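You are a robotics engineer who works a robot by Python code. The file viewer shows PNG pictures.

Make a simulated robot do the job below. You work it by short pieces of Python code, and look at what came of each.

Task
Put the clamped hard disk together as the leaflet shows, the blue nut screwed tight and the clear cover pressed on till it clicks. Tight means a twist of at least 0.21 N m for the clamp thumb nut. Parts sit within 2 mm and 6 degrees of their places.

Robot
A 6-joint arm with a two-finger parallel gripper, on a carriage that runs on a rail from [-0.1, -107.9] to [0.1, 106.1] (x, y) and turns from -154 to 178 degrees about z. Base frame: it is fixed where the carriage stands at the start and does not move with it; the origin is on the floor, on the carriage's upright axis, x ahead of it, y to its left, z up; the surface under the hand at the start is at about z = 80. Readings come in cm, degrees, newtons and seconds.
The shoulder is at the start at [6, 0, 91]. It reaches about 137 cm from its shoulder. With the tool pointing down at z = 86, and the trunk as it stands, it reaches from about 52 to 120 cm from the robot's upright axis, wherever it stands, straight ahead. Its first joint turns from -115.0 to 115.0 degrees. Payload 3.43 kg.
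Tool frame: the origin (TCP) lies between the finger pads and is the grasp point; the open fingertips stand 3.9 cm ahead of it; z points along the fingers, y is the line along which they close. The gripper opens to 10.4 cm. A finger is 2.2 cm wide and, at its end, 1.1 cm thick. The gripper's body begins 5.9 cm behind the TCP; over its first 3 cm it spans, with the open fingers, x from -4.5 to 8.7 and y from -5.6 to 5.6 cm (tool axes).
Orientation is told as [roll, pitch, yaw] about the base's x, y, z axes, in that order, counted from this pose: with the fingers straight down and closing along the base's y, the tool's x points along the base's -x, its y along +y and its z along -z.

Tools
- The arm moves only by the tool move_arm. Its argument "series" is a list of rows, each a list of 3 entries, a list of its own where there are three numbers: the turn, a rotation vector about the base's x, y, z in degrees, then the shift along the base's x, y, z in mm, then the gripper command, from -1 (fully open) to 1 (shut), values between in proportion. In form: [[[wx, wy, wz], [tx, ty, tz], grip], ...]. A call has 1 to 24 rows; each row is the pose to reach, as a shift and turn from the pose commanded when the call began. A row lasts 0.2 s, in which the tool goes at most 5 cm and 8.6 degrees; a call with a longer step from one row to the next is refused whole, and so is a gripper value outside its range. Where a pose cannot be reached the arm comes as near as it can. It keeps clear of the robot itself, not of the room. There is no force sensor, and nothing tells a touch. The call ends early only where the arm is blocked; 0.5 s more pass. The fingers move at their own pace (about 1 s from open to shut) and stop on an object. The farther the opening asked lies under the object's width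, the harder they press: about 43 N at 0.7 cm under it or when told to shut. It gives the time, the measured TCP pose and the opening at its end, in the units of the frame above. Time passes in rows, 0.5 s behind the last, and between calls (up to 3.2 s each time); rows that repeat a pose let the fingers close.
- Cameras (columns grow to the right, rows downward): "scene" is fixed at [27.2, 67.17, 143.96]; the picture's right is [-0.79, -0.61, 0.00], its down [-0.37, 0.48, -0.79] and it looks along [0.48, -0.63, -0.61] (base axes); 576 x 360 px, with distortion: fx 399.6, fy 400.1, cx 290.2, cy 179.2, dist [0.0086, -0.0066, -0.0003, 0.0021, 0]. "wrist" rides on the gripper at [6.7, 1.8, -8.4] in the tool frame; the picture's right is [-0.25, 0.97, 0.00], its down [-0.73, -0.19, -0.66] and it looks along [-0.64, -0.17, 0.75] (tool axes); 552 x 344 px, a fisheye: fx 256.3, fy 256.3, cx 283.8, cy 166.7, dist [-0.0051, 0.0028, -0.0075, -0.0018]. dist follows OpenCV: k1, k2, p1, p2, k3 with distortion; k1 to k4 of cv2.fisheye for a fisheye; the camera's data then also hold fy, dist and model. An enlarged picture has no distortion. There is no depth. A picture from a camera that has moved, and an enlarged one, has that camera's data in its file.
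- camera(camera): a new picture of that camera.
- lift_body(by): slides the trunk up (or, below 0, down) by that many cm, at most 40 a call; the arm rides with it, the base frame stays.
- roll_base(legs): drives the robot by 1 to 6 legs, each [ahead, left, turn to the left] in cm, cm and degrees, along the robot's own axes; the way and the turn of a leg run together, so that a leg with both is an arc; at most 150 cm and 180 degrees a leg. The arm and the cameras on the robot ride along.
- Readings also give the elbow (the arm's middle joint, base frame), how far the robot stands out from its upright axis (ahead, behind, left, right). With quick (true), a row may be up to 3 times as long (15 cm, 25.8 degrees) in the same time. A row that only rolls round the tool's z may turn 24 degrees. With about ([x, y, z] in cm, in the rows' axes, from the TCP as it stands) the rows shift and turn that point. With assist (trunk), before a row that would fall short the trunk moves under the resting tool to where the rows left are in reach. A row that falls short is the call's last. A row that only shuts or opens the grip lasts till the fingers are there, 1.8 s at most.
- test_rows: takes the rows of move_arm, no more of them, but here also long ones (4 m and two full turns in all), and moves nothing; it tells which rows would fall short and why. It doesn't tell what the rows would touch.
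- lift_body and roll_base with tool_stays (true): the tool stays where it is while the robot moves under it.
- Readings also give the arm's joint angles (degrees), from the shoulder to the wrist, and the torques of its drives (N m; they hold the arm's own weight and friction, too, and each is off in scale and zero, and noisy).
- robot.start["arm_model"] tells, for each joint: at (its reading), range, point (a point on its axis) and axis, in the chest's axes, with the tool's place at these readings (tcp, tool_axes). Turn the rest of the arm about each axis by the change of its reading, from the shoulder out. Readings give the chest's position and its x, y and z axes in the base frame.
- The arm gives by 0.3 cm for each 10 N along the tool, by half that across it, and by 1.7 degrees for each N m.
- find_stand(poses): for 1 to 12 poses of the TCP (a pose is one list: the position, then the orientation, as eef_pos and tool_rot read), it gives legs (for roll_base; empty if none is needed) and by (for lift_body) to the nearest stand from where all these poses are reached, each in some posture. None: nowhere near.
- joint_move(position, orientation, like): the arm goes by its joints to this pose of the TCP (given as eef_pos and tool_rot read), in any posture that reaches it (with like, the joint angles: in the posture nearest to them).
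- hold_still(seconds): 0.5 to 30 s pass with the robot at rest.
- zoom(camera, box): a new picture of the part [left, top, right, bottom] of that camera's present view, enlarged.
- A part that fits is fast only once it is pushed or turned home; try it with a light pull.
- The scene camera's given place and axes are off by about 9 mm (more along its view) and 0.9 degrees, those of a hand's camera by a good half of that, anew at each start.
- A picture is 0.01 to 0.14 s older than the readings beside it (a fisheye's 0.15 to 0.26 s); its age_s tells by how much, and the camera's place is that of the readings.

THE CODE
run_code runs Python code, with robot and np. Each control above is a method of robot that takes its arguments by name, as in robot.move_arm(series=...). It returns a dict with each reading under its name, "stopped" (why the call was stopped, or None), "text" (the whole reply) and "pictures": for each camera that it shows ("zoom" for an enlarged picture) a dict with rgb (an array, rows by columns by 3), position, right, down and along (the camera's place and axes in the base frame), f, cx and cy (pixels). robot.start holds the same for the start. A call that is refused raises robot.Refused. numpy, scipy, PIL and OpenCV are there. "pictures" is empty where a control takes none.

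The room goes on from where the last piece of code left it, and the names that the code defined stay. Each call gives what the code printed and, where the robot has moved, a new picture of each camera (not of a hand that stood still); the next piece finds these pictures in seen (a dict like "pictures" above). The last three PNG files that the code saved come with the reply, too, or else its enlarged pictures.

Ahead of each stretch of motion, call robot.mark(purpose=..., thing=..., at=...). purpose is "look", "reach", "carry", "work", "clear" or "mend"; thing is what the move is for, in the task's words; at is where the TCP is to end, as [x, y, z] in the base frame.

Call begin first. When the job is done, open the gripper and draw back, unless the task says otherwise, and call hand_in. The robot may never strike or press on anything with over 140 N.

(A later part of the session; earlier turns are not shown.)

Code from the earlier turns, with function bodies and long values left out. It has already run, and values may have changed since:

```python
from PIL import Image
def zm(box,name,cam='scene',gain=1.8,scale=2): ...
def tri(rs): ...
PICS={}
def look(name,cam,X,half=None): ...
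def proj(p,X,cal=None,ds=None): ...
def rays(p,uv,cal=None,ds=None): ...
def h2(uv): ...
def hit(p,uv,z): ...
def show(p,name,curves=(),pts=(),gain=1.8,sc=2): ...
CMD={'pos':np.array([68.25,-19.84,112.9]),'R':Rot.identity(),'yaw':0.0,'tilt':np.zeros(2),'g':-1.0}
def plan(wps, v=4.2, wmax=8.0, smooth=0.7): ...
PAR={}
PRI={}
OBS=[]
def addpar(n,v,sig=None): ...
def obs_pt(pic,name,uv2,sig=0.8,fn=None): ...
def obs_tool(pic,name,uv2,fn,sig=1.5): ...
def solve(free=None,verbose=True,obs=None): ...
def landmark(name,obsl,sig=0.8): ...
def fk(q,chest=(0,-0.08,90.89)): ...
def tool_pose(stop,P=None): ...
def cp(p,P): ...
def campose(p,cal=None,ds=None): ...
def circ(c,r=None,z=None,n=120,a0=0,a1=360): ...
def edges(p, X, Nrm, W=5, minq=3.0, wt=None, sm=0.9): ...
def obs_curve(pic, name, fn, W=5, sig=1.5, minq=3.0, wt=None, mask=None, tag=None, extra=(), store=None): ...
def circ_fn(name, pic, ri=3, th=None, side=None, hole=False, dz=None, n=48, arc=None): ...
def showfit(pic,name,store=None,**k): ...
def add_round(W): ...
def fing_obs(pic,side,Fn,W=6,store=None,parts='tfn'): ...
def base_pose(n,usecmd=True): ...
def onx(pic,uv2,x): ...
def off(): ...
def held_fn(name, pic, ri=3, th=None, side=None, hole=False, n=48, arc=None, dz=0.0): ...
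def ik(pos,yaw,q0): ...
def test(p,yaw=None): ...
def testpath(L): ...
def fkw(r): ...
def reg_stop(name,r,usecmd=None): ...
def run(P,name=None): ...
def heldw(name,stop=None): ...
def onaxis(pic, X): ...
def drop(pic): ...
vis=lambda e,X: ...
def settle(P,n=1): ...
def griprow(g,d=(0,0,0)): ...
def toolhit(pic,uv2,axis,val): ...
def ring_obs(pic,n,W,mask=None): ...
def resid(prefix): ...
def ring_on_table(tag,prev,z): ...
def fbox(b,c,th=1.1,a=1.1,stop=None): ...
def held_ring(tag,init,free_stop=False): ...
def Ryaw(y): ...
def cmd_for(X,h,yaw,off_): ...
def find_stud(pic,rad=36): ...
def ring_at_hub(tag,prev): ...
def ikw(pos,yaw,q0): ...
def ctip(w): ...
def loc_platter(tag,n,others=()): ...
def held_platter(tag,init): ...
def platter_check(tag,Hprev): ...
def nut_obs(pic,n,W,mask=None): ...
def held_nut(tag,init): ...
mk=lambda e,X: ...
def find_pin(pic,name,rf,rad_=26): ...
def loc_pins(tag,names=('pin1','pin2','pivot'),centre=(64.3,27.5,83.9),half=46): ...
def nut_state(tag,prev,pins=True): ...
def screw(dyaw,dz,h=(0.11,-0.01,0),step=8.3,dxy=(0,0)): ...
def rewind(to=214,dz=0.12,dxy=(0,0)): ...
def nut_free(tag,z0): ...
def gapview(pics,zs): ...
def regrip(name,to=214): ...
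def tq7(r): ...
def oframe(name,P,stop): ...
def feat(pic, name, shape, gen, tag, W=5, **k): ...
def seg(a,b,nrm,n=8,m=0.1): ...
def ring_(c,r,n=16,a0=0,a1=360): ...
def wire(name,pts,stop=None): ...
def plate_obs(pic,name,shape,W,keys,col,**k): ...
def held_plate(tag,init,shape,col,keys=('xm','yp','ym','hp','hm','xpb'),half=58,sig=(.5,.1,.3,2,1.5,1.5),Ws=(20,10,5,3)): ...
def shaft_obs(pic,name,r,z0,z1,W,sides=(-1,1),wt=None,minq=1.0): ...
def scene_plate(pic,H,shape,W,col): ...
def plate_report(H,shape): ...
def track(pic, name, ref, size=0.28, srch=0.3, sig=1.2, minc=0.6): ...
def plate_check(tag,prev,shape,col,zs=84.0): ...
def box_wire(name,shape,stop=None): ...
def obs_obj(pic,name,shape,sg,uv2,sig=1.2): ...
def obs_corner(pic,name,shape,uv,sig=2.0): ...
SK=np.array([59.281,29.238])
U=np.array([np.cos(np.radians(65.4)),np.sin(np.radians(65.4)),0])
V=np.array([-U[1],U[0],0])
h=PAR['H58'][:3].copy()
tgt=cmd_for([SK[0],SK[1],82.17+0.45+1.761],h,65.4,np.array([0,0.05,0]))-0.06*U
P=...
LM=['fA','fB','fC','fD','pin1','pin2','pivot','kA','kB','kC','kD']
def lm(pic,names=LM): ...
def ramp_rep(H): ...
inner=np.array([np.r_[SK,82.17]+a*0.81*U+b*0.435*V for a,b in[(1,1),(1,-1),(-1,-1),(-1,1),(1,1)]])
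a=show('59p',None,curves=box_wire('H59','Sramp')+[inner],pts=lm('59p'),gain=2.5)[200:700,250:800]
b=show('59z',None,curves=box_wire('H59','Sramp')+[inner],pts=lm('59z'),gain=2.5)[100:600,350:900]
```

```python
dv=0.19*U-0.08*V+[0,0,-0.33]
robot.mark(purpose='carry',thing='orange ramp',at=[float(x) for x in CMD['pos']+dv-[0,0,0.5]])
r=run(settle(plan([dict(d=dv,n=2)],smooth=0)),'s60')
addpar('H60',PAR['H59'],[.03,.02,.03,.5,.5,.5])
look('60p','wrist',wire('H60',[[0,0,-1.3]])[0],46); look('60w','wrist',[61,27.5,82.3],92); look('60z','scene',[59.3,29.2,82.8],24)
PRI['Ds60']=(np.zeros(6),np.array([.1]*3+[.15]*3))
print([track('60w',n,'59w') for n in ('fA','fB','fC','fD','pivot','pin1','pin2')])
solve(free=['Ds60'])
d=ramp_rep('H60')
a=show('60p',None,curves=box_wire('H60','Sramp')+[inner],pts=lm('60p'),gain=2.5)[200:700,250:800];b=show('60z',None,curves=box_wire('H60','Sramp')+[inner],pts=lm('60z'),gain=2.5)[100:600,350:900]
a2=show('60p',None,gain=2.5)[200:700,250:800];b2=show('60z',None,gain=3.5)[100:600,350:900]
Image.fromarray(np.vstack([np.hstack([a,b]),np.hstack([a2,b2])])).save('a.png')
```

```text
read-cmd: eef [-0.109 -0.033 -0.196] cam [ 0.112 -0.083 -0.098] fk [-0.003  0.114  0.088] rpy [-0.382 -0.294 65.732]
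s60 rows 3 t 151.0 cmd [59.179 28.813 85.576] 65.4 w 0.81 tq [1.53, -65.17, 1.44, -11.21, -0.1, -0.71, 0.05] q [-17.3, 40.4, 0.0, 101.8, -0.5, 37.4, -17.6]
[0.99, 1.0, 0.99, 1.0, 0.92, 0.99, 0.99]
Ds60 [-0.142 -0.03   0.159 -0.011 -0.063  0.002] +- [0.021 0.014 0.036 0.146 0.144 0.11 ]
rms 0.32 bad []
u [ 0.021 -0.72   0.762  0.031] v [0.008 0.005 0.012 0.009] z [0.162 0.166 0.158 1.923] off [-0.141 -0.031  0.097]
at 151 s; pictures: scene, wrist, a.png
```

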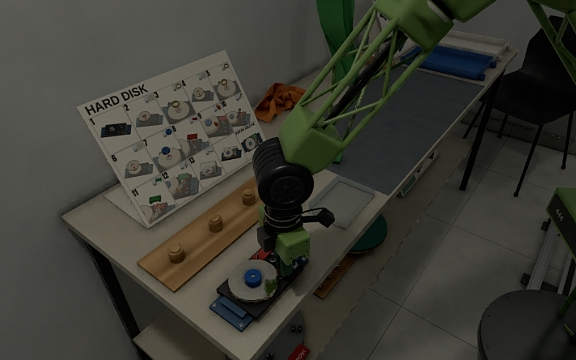

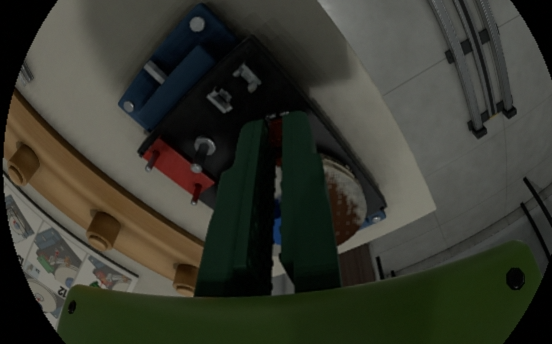

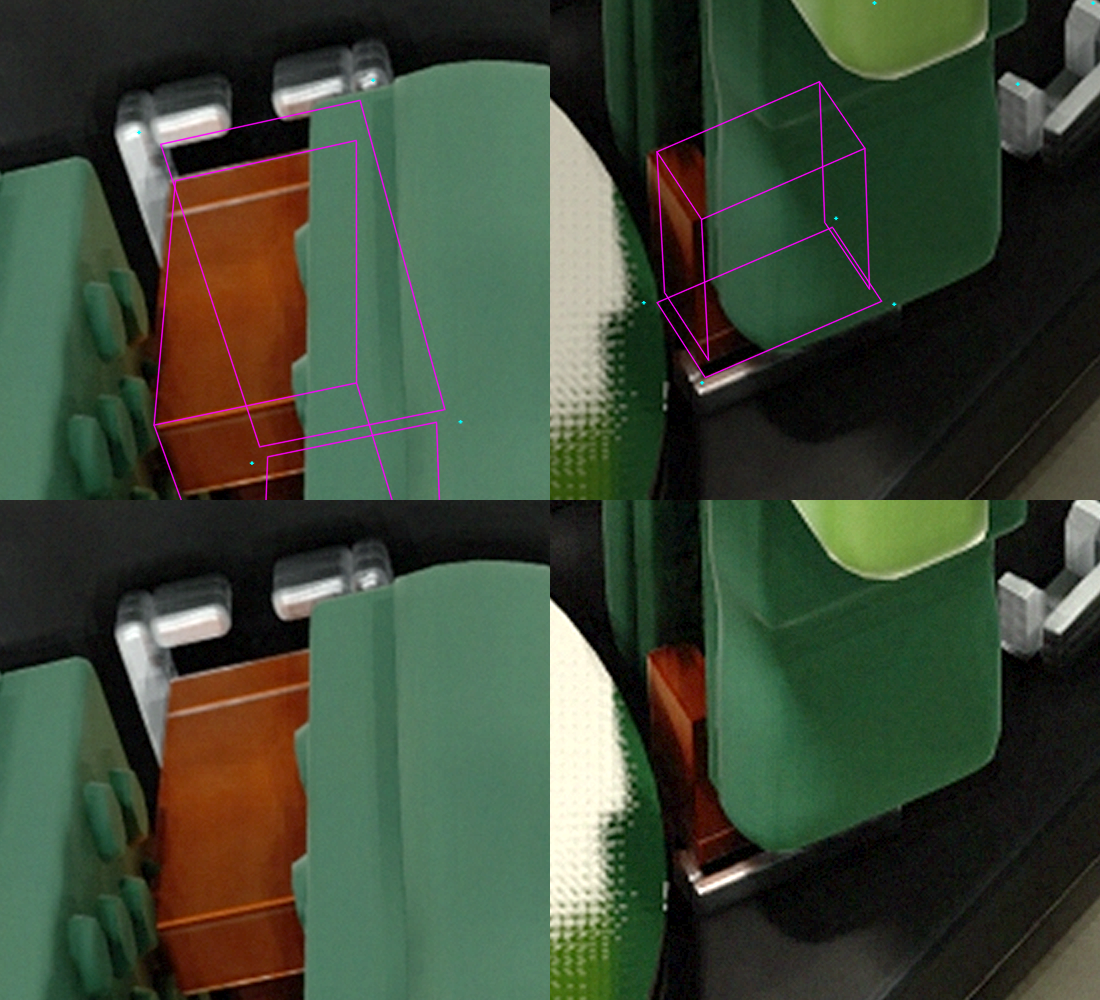

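```python
dv=-0.04*U+[0,0,-0.52]
robot.mark(purpose='carry',thing='orange ramp',at=[float(x) for x in CMD['pos']+dv])
r=run(settle(plan([dict(d=dv,n=3)],smooth=0)),'s61')
def ramp_chk(tag,prev):
    addpar('H'+tag,PAR['H'+prev],[.03,.02,.03,.5,.5,.5]); H='H'+tag
    look(tag+'p','wrist',wire(H,[[0,0,-1.3]])[0],46); look(tag+'w','wrist',[61,27.5,82.3],92); look(tag+'z','scene',[59.3,29.2,82.8],24)
    PRI['Ds'+tag]=(np.zeros(6),np.array([.1]*3+[.15]*3))
    print([track(tag+'w',n,'59w') for n in ('fA','fB','fC','fD','pivot','pin1','pin2')])
    solve(free=['Ds'+tag]); d=ramp_rep(H)
    a=show(tag+'p',None,curves=box_wire(H,'Sramp')+[inner],pts=lm(tag+'p'),gain=2.5)[200:700,250:800];b=show(tag+'z',None,curves=box_wire(H,'Sramp')+[inner],pts=lm(tag+'z'),gain=2.5)[100:600,350:900]
    a2=show(tag+'p',None,gain=2.5)[200:700,250:800];b2=show(tag+'z',None,gain=3.5)[100:600,350:900]
    Image.fromarray(np.vstack([np.hstack([a,b]),np.hstack([a2,b2])])).save('a.png')
ramp_chk('61','60')
```

```text
read-cmd: eef [-0.092 -0.016  0.284] cam [-0.095  0.056  0.391] fk [0.033 0.067 0.534] rpy [-0.235 -0.274 65.687]
s61 rows 4 t 151.9 cmd [59.162 28.776 85.056] 65.4 w 0.81 tq [1.44, -54.04, 0.88, -7.22, -0.05, -0.84, 0.16] q [-17.2, 40.5, 0.0, 101.8, -0.2, 37.4, -17.8]
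[1.0, 1.0, 0.99, 1.0, 0.84, 0.99, 0.99]
Ds61 [-0.015  0.009  0.053 -0.013 -0.04   0.059] +- [0.021 0.013 0.035 0.146 0.144 0.109]
rms 0.28 bad []
u [ 0.079 -0.662  0.82   0.089] v [-0.019 -0.022 -0.015 -0.023] z [0.007 0.011 0.002 1.768] off [-0.067  0.045  0.463]
at 152 s; pictures: scene, wrist, a.png
```

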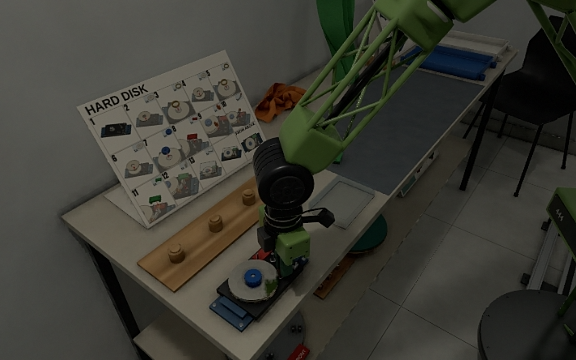

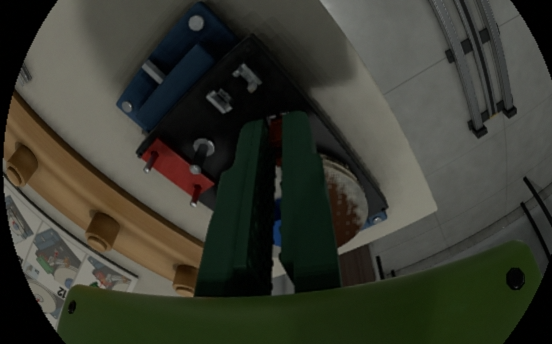

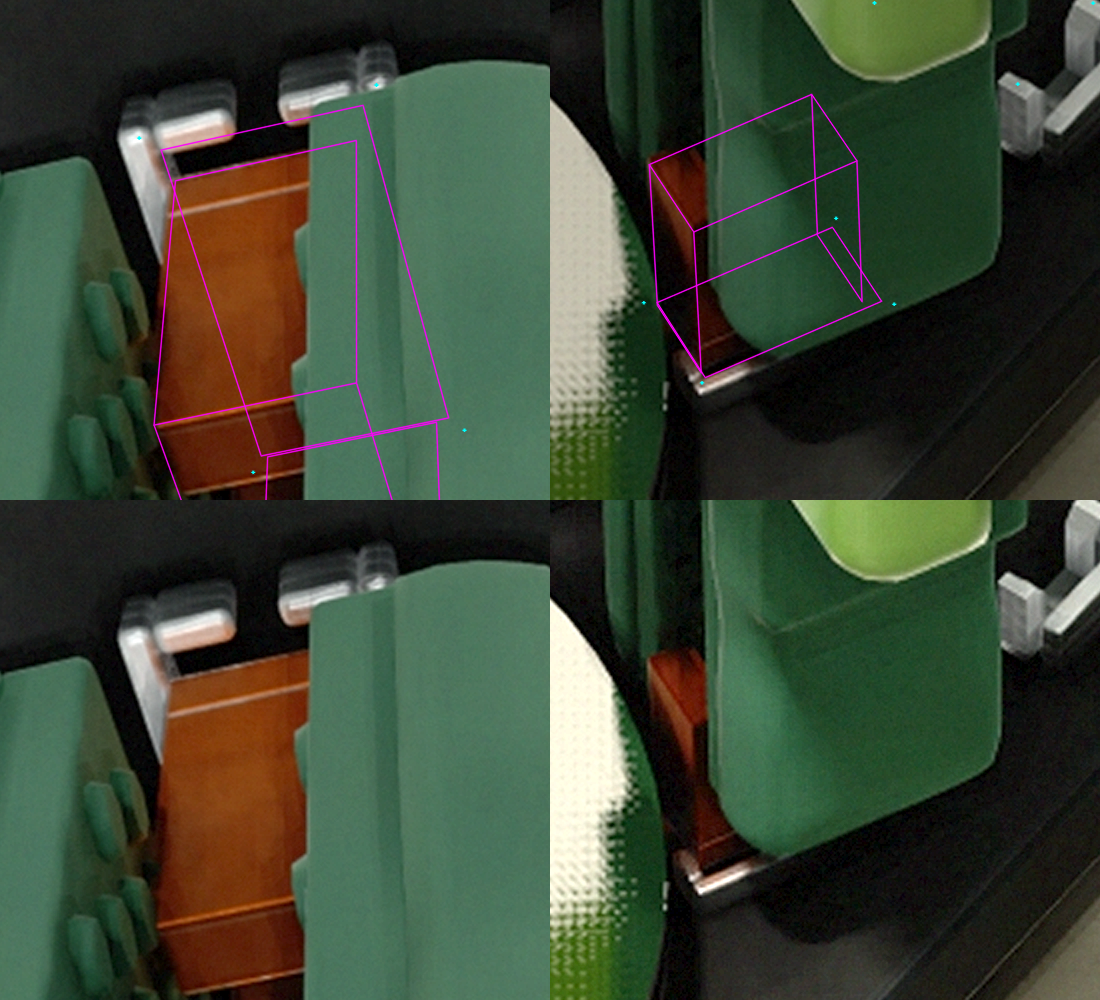

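```python
robot.mark(purpose='mend',thing='orange ramp',at=[float(x) for x in CMD['pos']-0.1*U])
r=run(settle(plan([dict(d=-0.07*U+[0,0,0.36]),dict(d=-0.04*U+[0,0,0.0]),dict(d=[0,0,-0.2])],smooth=0)),'s62')
ramp_chk('62','61')
```

```text
read-cmd: eef [-0.057  0.174  0.064] cam [-0.012  0.086  0.1  ] fk [-0.088  0.166  0.121] rpy [-0.21  -0.008 65.64 ]
s62 rows 4 t 152.9 cmd [59.117 28.676 85.216] 65.4 w 0.81 tq [1.47, -62.58, 1.25, -10.43, -0.15, -0.63, 0.27] q [-17.3, 40.6, 0.0, 101.9, -0.3, 37.5, -17.7]
[0.99, 1.0, 0.99, 1.0, 0.81, 0.98, 0.99]
Ds62 [-0.01  -0.021 -0.088 -0.015  0.001  0.081] +- [0.021 0.013 0.034 0.146 0.144 0.108]
rms 0.26 bad []
u [ 0.023 -0.718  0.764  0.042] v [0.012 0.009 0.016 0.006] z [-0.285 -0.277 -0.294  1.475] off [-0.063  0.121  0.013]
at 153 s; pictures: scene, wrist, a.png
```

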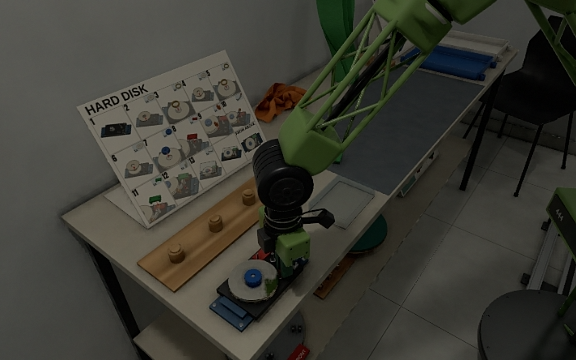

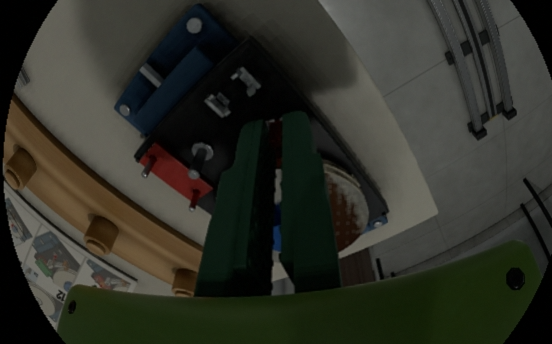

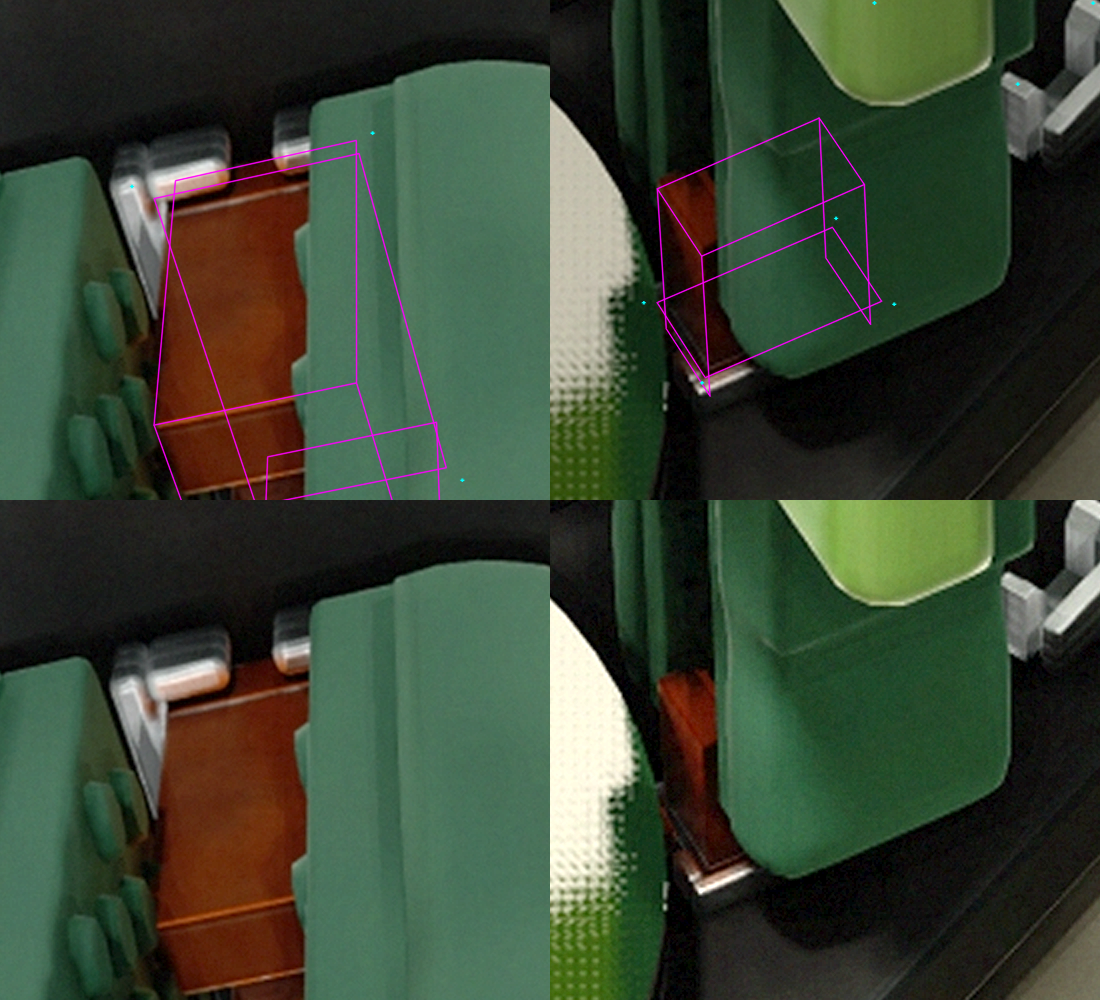

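```python
robot.mark(purpose='work',thing='orange ramp',at=[float(x) for x in CMD['pos']-[0,0,0.1]])
r=run(settle(plan([dict(d=[0,0.03,-0.5],n=2)],smooth=0)),'s63')
ramp_chk('63','62')
```

```text
read-cmd: eef [0.003 0.044 0.524] cam [0.079 0.053 0.474] fk [-0.013  0.212  0.557] rpy [-0.272 -0.282 65.712]
s63 rows 3 t 153.6 cmd [59.117 28.706 84.716] 65.4 w 0.81 tq [1.36, -54.11, 1.8, -6.19, -0.01, -0.72, 0.08] q [-17.3, 40.7, 0.0, 101.9, -0.3, 37.1, -17.7]
[1.0, 1.0, 1.0, 1.0, 0.82, 0.99, 0.99]
Ds63 [-0.094 -0.004 -0.094 -0.014  0.01   0.021] +- [0.021 0.013 0.034 0.145 0.144 0.107]
rms 0.24 bad []
u [ 0.043 -0.698  0.784  0.054] v [0.021 0.018 0.025 0.016] z [-0.365 -0.361 -0.37   1.396] off [-0.071  0.099  0.431]
at 154 s; pictures: scene, wrist, a.png
```

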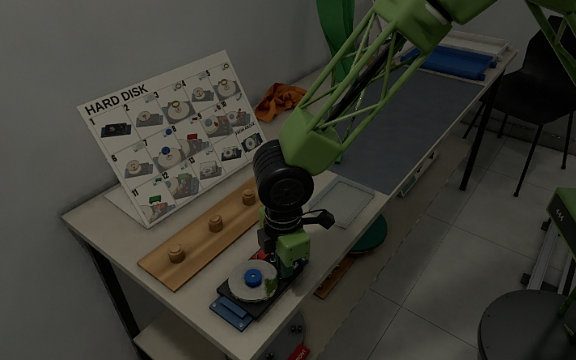

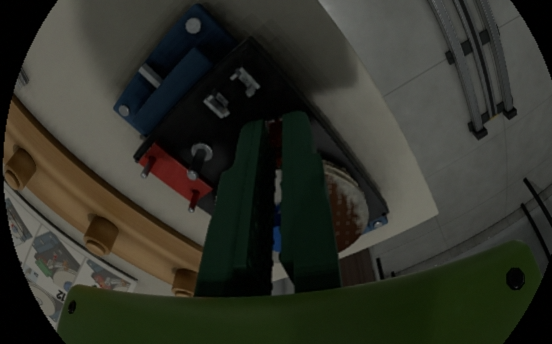

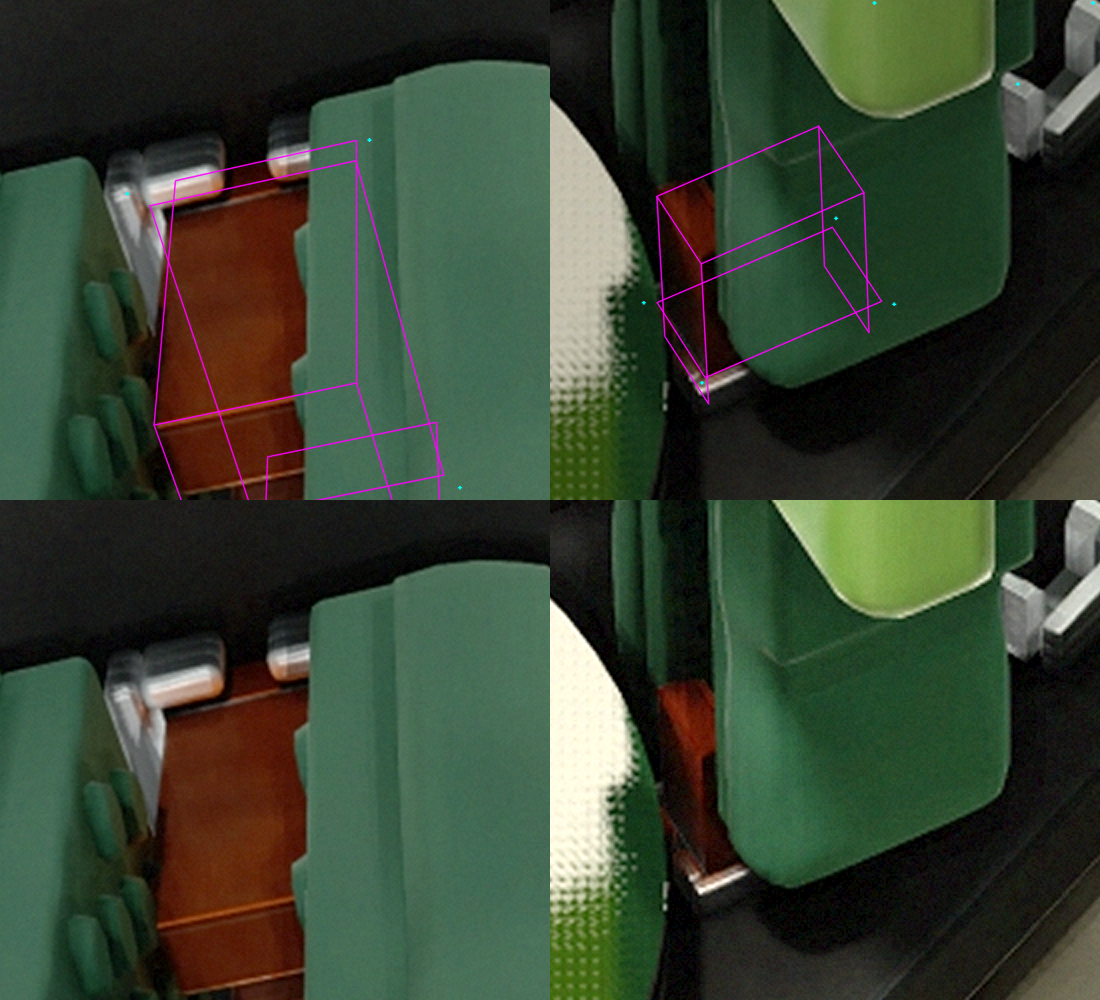

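```python
robot.mark(purpose='work',thing='orange ramp',at=[float(x) for x in CMD['pos']+[0,0,0.6]])
r=run(settle(plan([dict(d=[0,0.0,0.62],n=2)],smooth=0)),'s64')
ramp_chk('64','63')
```

```text
read-cmd: eef [-0.007 -0.006 -0.156] cam [-0.005 -0.018 -0.167] fk [-0.053  0.164 -0.009] rpy [-0.203 -0.091 65.758]
s64 rows 3 t 154.5 cmd [59.117 28.706 85.336] 65.4 w 0.81 tq [0.93, -63.76, 1.1, -10.88, -0.21, -0.51, 0.16] q [-17.3, 40.6, 0.0, 101.9, -0.3, 37.4, -17.7]
[0.99, 1.0, 1.0, 1.0, 0.81, 0.99, 0.99]
Ds64 [-0.088  0.012 -0.055 -0.007  0.01   0.009] +- [0.021 0.013 0.034 0.145 0.144 0.108]
rms 0.21 bad []
u [-0.02  -0.761  0.721 -0.004] v [0.043 0.039 0.047 0.036] z [-0.337 -0.33  -0.344  1.424] off [-0.109  0.058 -0.159]
at 154 s; pictures: scene, wrist, a.png
```

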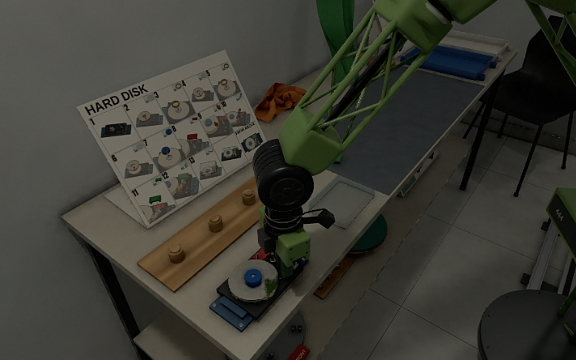

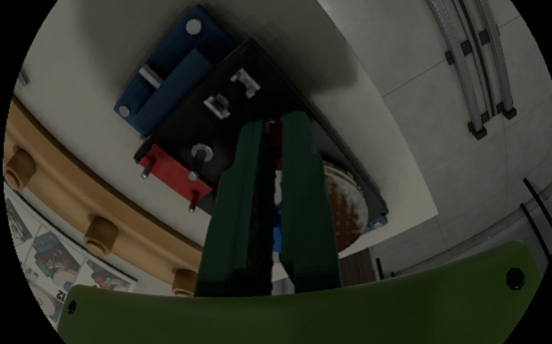

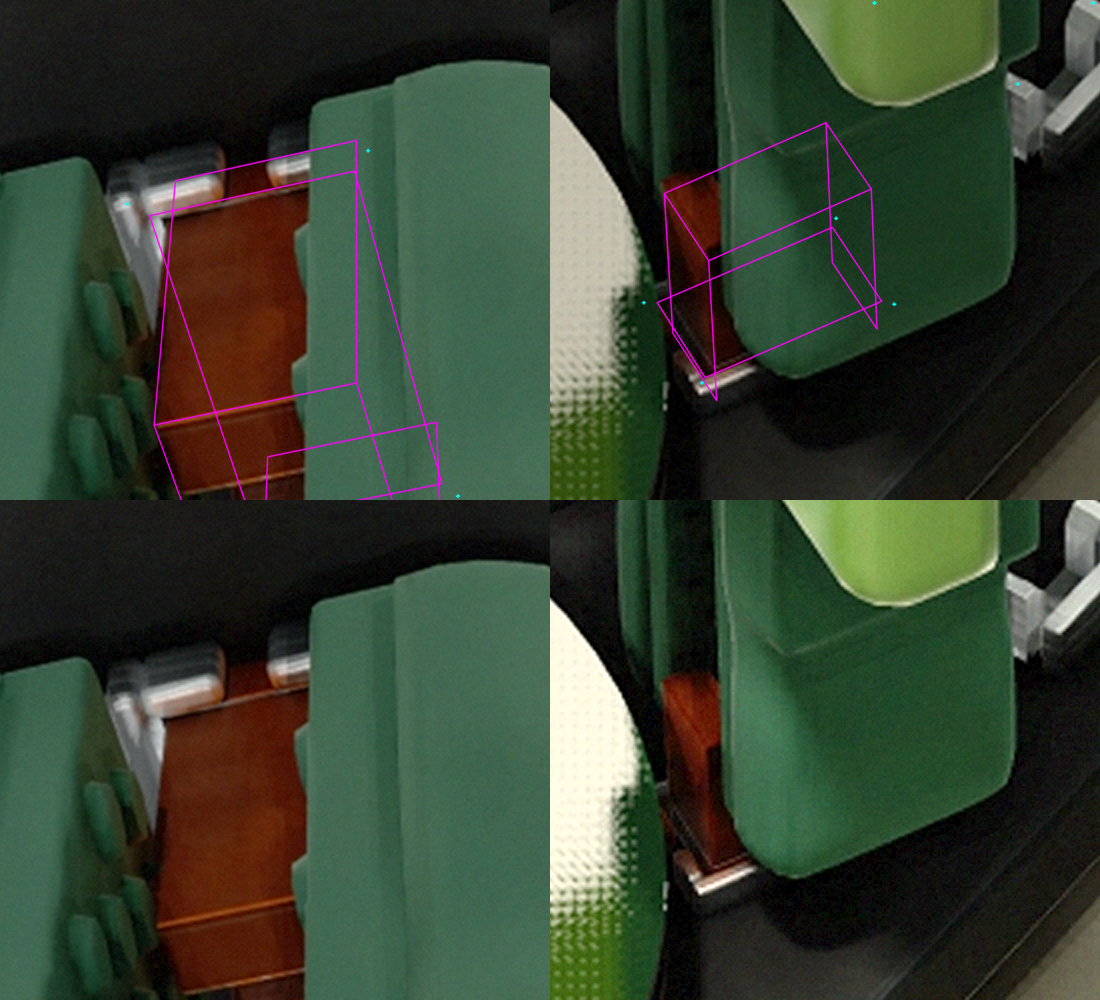

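```python
look('64arm','scene',[70.7,9.8,80.8],24)
show('64arm','a.png',pts=[proj(PICS['64arm'],np.array([PAR['armh'],PAR['armtip']]))],gain=2.4)
print(PAR['armh'],PAR['armtip'])
p=zm([195,105,265,175],'b.png',gain=1.8)
p=zm([130,150,215,225],'c.png',gain=1.8)
print([k for k in PICS if 'arm' in k.lower()], [o['tag'] for o in OBS if 'arm' in str(o['tag'][1])])
```

```text
[70.557  8.734 81.389] [71.795 13.427 80.932]
['0arm', '11arm', '64arm'] [('sC', 'armh'), ('0arm', 'armh'), ('sC', 'armtip'), ('0arm', 'armtip'), ('1ring', 'armtip'), ('10ring2', 'armtip')]
at 154 s; pictures: a.png, b.png, c.png
```

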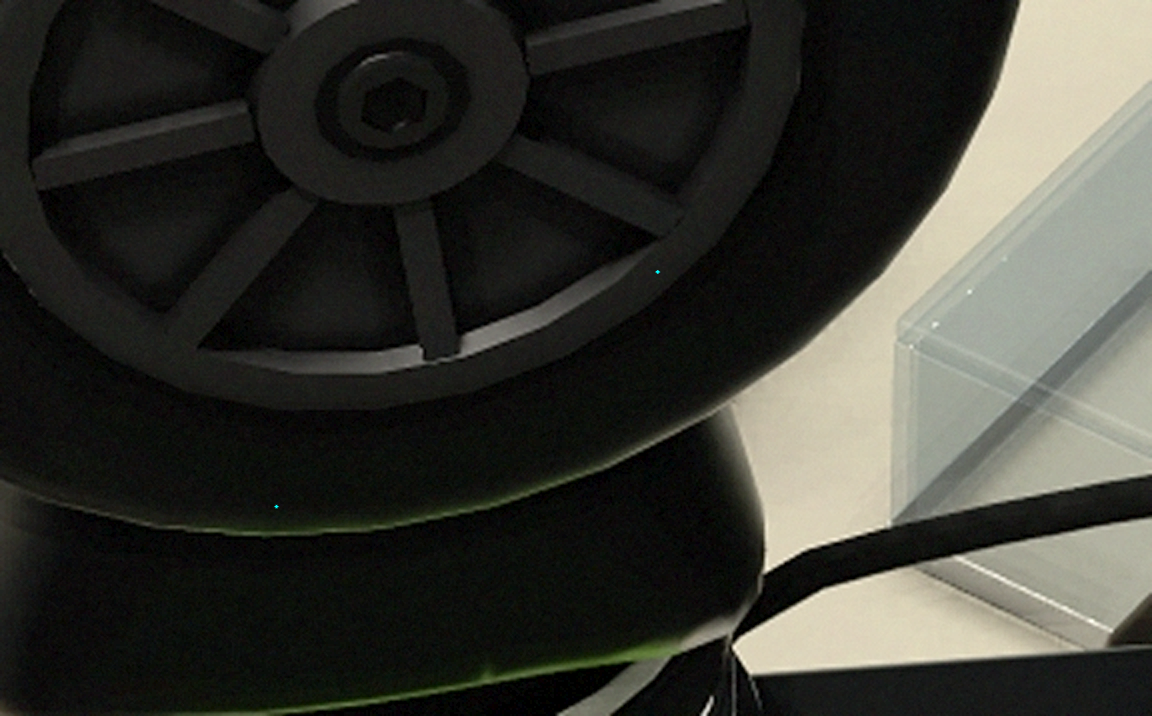

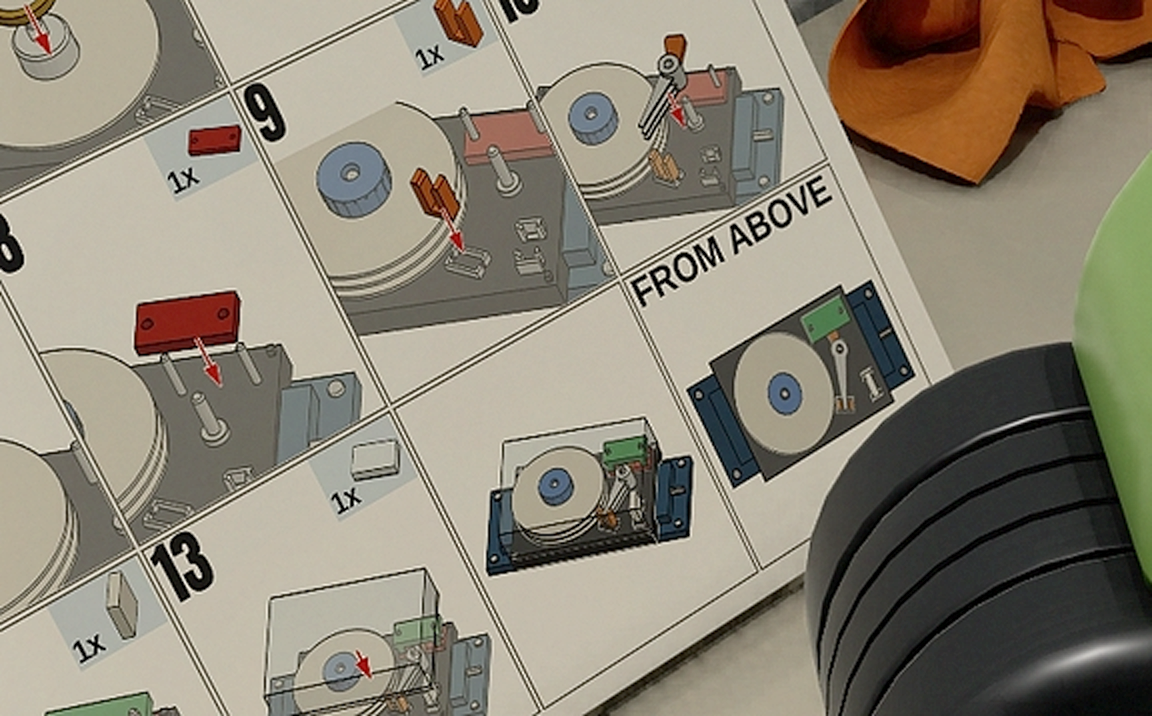

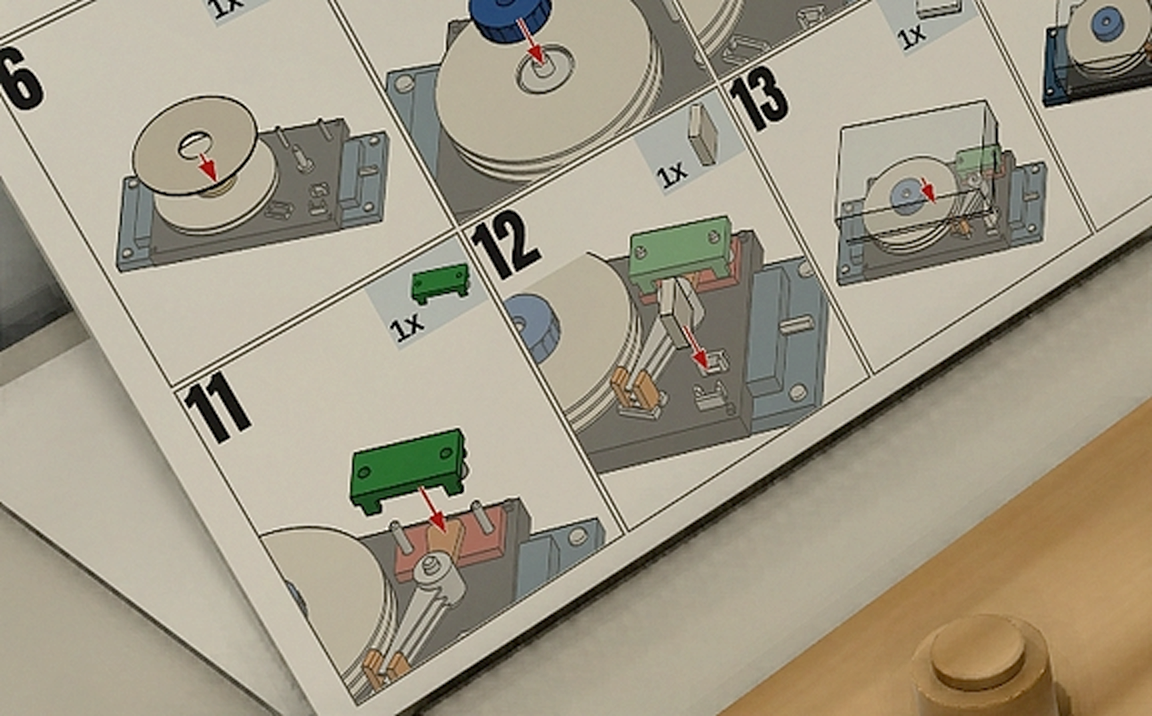

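```python
AP=lambda p:[proj(PICS[p],np.array([PAR['armh'],PAR['armtip']]))]
for p in PICS:
    uv=AP(p)[0]; H_,W_=PICS[p]['rgb'].shape[:2]; R,t=campose(PICS[p]); dep=(PAR['armh']-t)@R[:,2]
    if dep>0 and np.all((uv[:,0]>0)&(uv[:,0]<W_)&(uv[:,1]>0)&(uv[:,1]<H_)): print(p,PICS[p]['cam'],round(PICS[p]['f']/dep,1),'px/cm',t.round(1))
show('0arm','a.png',pts=AP('0arm'),gain=2.0)
show('11arm','b.png',pts=AP('11arm'),gain=2.0)
show('sC','c.png',pts=AP('sC'),gain=2.0)
```

```text
sC scene 24.6 px/cm [ 26.9  68.1 144.6]
pw2 wrist 9.7 px/cm [ 62.  -18.  120.4]
0arm wrist 28.2 px/cm [ 62.  -18.  120.4]
10s scene 24.6 px/cm [ 26.9  68.1 144.6]
10pl wrist 14.1 px/cm [76.8 15.5 92.3]
11s scene 24.7 px/cm [ 26.9  68.1 144.6]
11arm wrist 107.8 px/cm [74.2  9.8 90.7]
12s scene 24.7 px/cm [ 26.9  68.1 144.6]
13s scene 24.7 px/cm [ 26.9  68.1 144.6]
23s scene 24.7 px/cm [ 26.9  68.1 144.6]
24s scene 24.7 px/cm [ 26.9  68.1 144.6]
64arm scene 49.4 px/cm [ 26.9  68.1 144.6]
at 154 s; pictures: a.png, b.png, c.png
```

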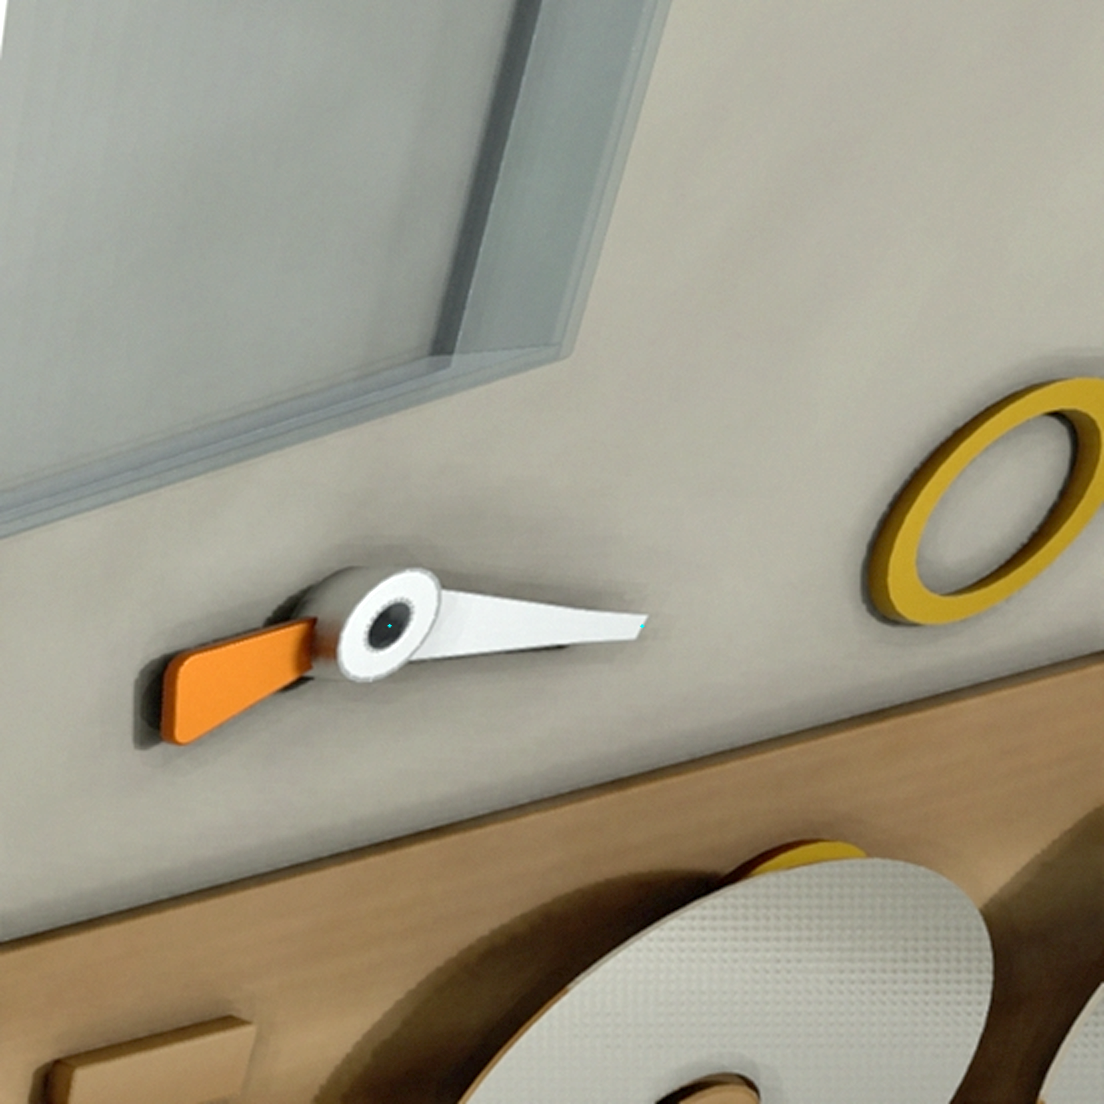

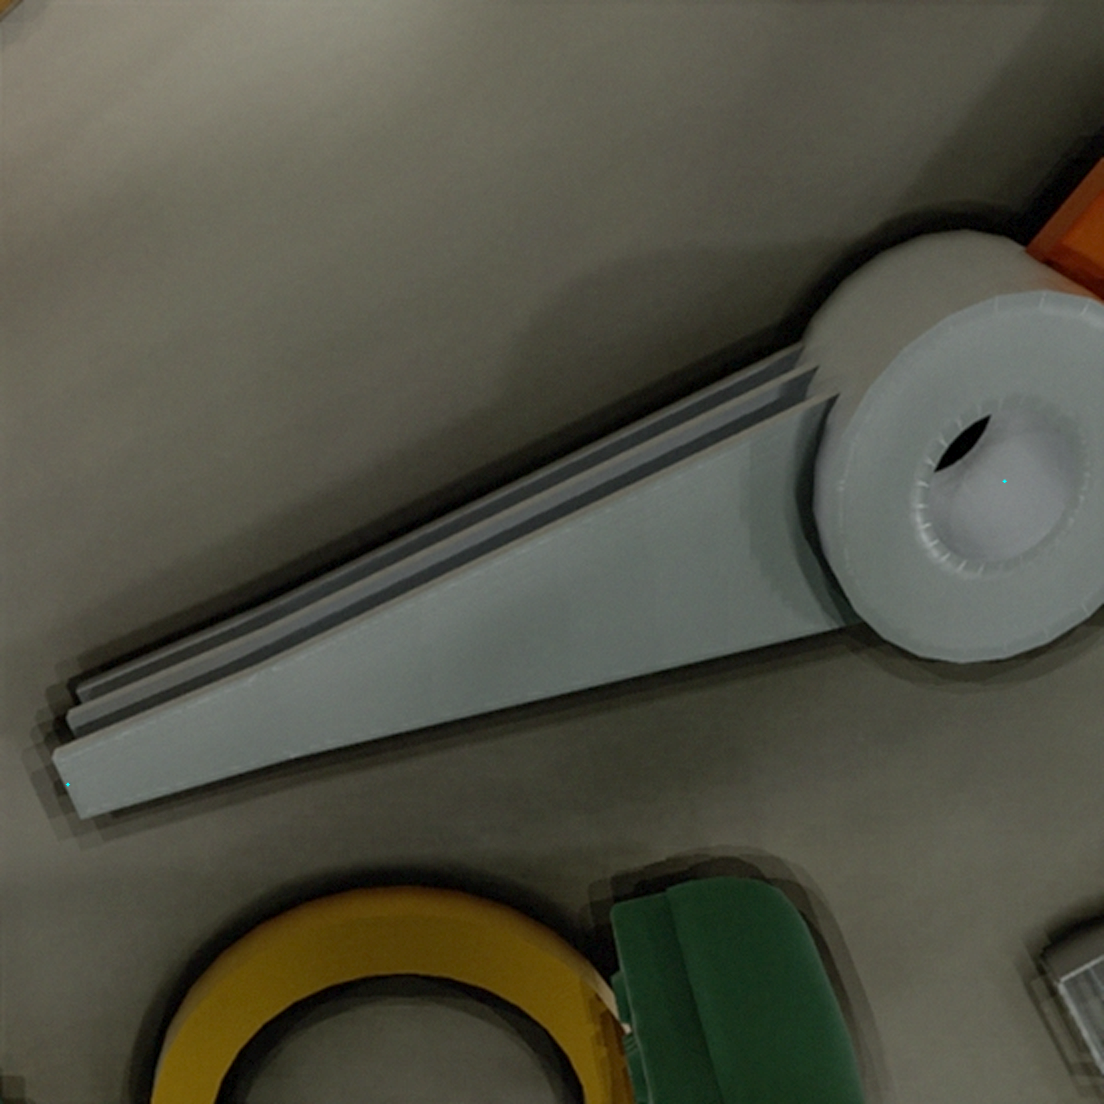

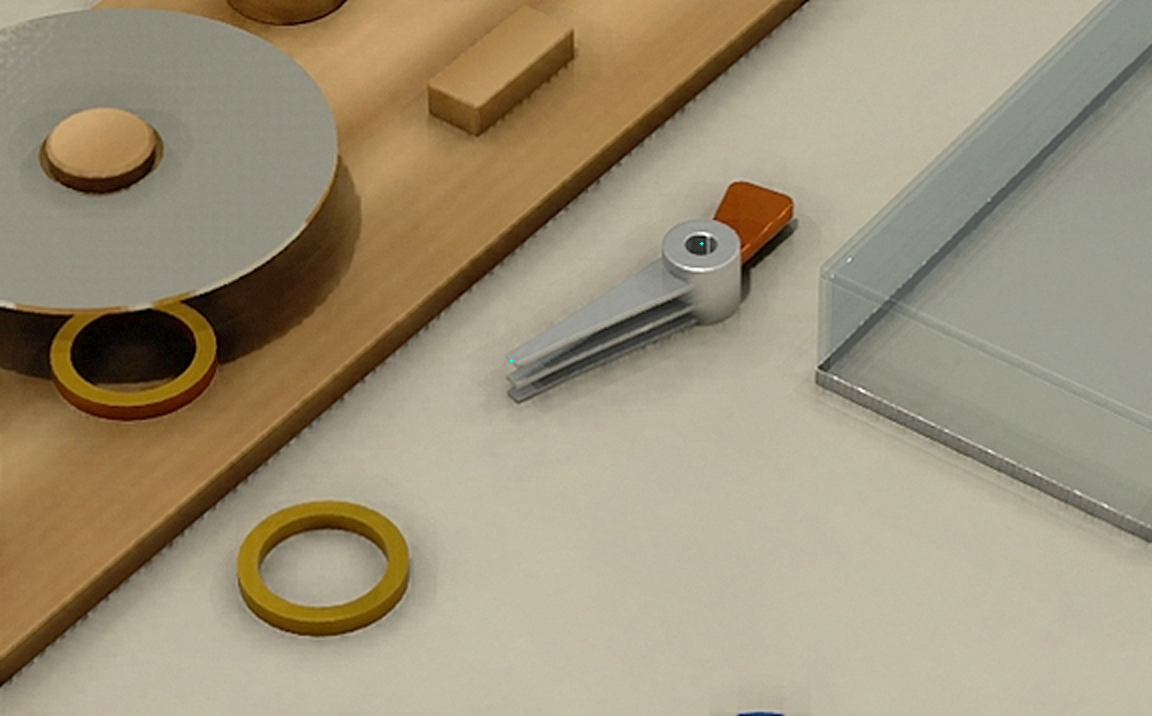

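```python
def tri2(obs):
    rs=[]
    for pic,u,v in obs: t,d=rays(PICS[pic],h2([u,v])); rs.append((t,d[0]))
    return tri(rs)
print('hole',tri2([('sC',701,244),('0arm',389,625),('11arm',1003,483)]))
print('tip',tri2([('sC',512,361),('0arm',642,627),('11arm',68,786)]))
print('coil corner +x',tri2([('sC',736,181),('0arm',181,744)]))
print('coil corner -x',tri2([('sC',795,198),('0arm',181,655)]))
print('coil root -x',tri2([('0arm',317,621),('11arm',1048,262)]))
print('tip corner top',tri2([('sC',520,365),('0arm',648,615),('11arm',53,756)]))
print('tip corner mid',tri2([('sC',519,384),('11arm',68,712)]))
print('tip corner low',tri2([('sC',519,401),('11arm',77,686)]))
a=show('sC',None,sc=6,gain=1.8)[3*160:3*420,3*480:3*830]; Image.fromarray(a).save('a.png')
for z in (81.39,): 
    print(hit(PICS['11arm'],h2([[826,500],[965,661],[1035,292],[912,500],[1092,470],[975,578],[1020,394]]),z)-PAR['armh'])
print(hit(PICS['11arm'],h2([[53,756],[85,818],[836,396],[858,623]]),80.95)-PAR['armh'])
```

```text
hole (array([70.552,  8.742, 81.376]), [0.004, 0.004, 0.006])
tip (array([71.79 , 13.428, 80.934]), [0.023, 0.026, 0.005])
coil corner +x (array([71.676,  6.023, 80.665]), [0.021, 0.021])
coil corner -x (array([70.296,  5.733, 80.654]), [0.049, 0.049])
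coil root -x (array([70.651,  8.153, 80.102]), [0.263, 0.263])
tip corner top (array([71.74 , 13.431, 80.841]), [0.139, 0.118, 0.191])
tip corner mid (array([71.839, 13.339, 80.212]), [0.126, 0.126])
tip corner low (array([71.834, 13.352, 79.765]), [0.121, 0.121])
[[ 0.391  0.717  0.001]
 [-0.672  0.471  0.001]
 [ 0.651 -0.401  0.001]
 [ 0.164  0.386  0.001]
 [-0.185 -0.352  0.001]
 [-0.33   0.279  0.001]
 [ 0.305 -0.196  0.001]]
[[ 1.403  4.65  -0.439]
 [ 1.042  4.731 -0.439]
 [ 0.631  0.462 -0.439]
 [-0.388  0.816 -0.439]]
at 154 s; pictures: a.png
```

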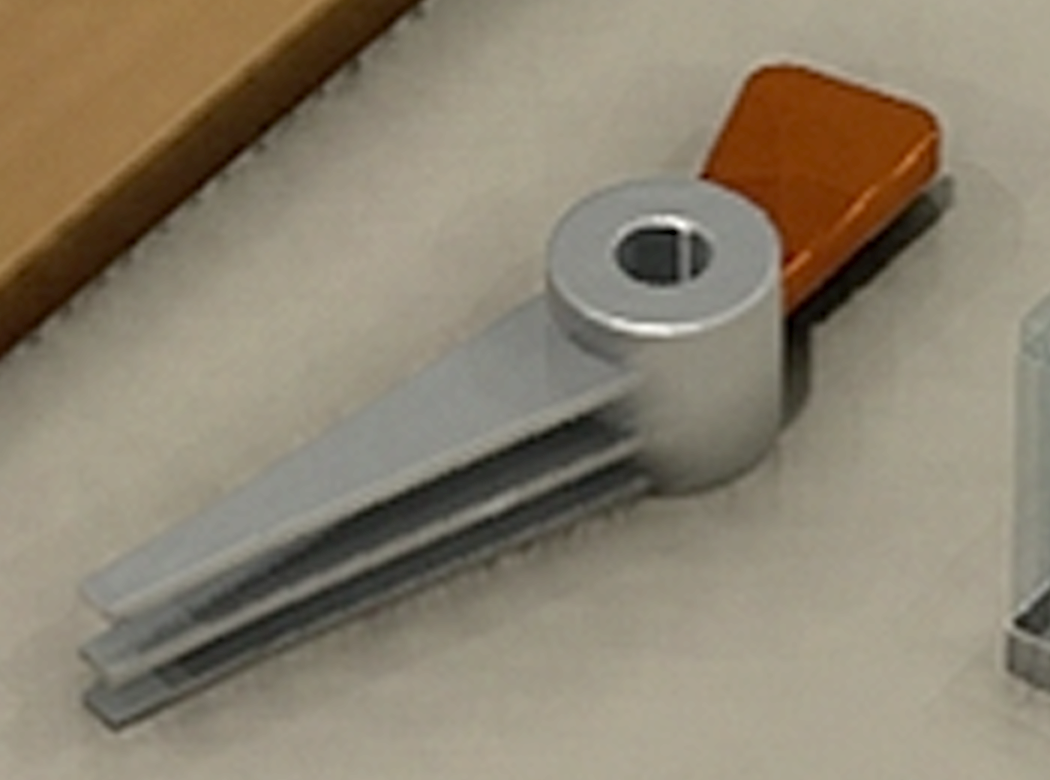

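```python
print('top corner',tri2([('sC',821,270),('0arm',572,357),('64arm',897,323)]))
print('bottom corner',hit(PICS['sC'],h2([[816,384]]),79.88))
print('edge +x top',hit(PICS['0arm'],h2([[572,357],[0,540]]),83.2), 'edge +y top',hit(PICS['0arm'],h2([[672,0]]),83.2))
look('64cov','scene',[62,2,81.5],48); show('64cov','a.png',gain=2.0)
```

```text
top corner (array([67.181,  9.384, 82.897]), [0.03, 0.047, 0.021])
bottom corner [[67.182  9.434 79.88 ]]
edge +x top [[67.184  9.187 83.2  ]
 [67.323  0.929 83.2  ]] edge +y top [[63.327  9.112 83.2  ]]
at 154 s; pictures: a.png
```

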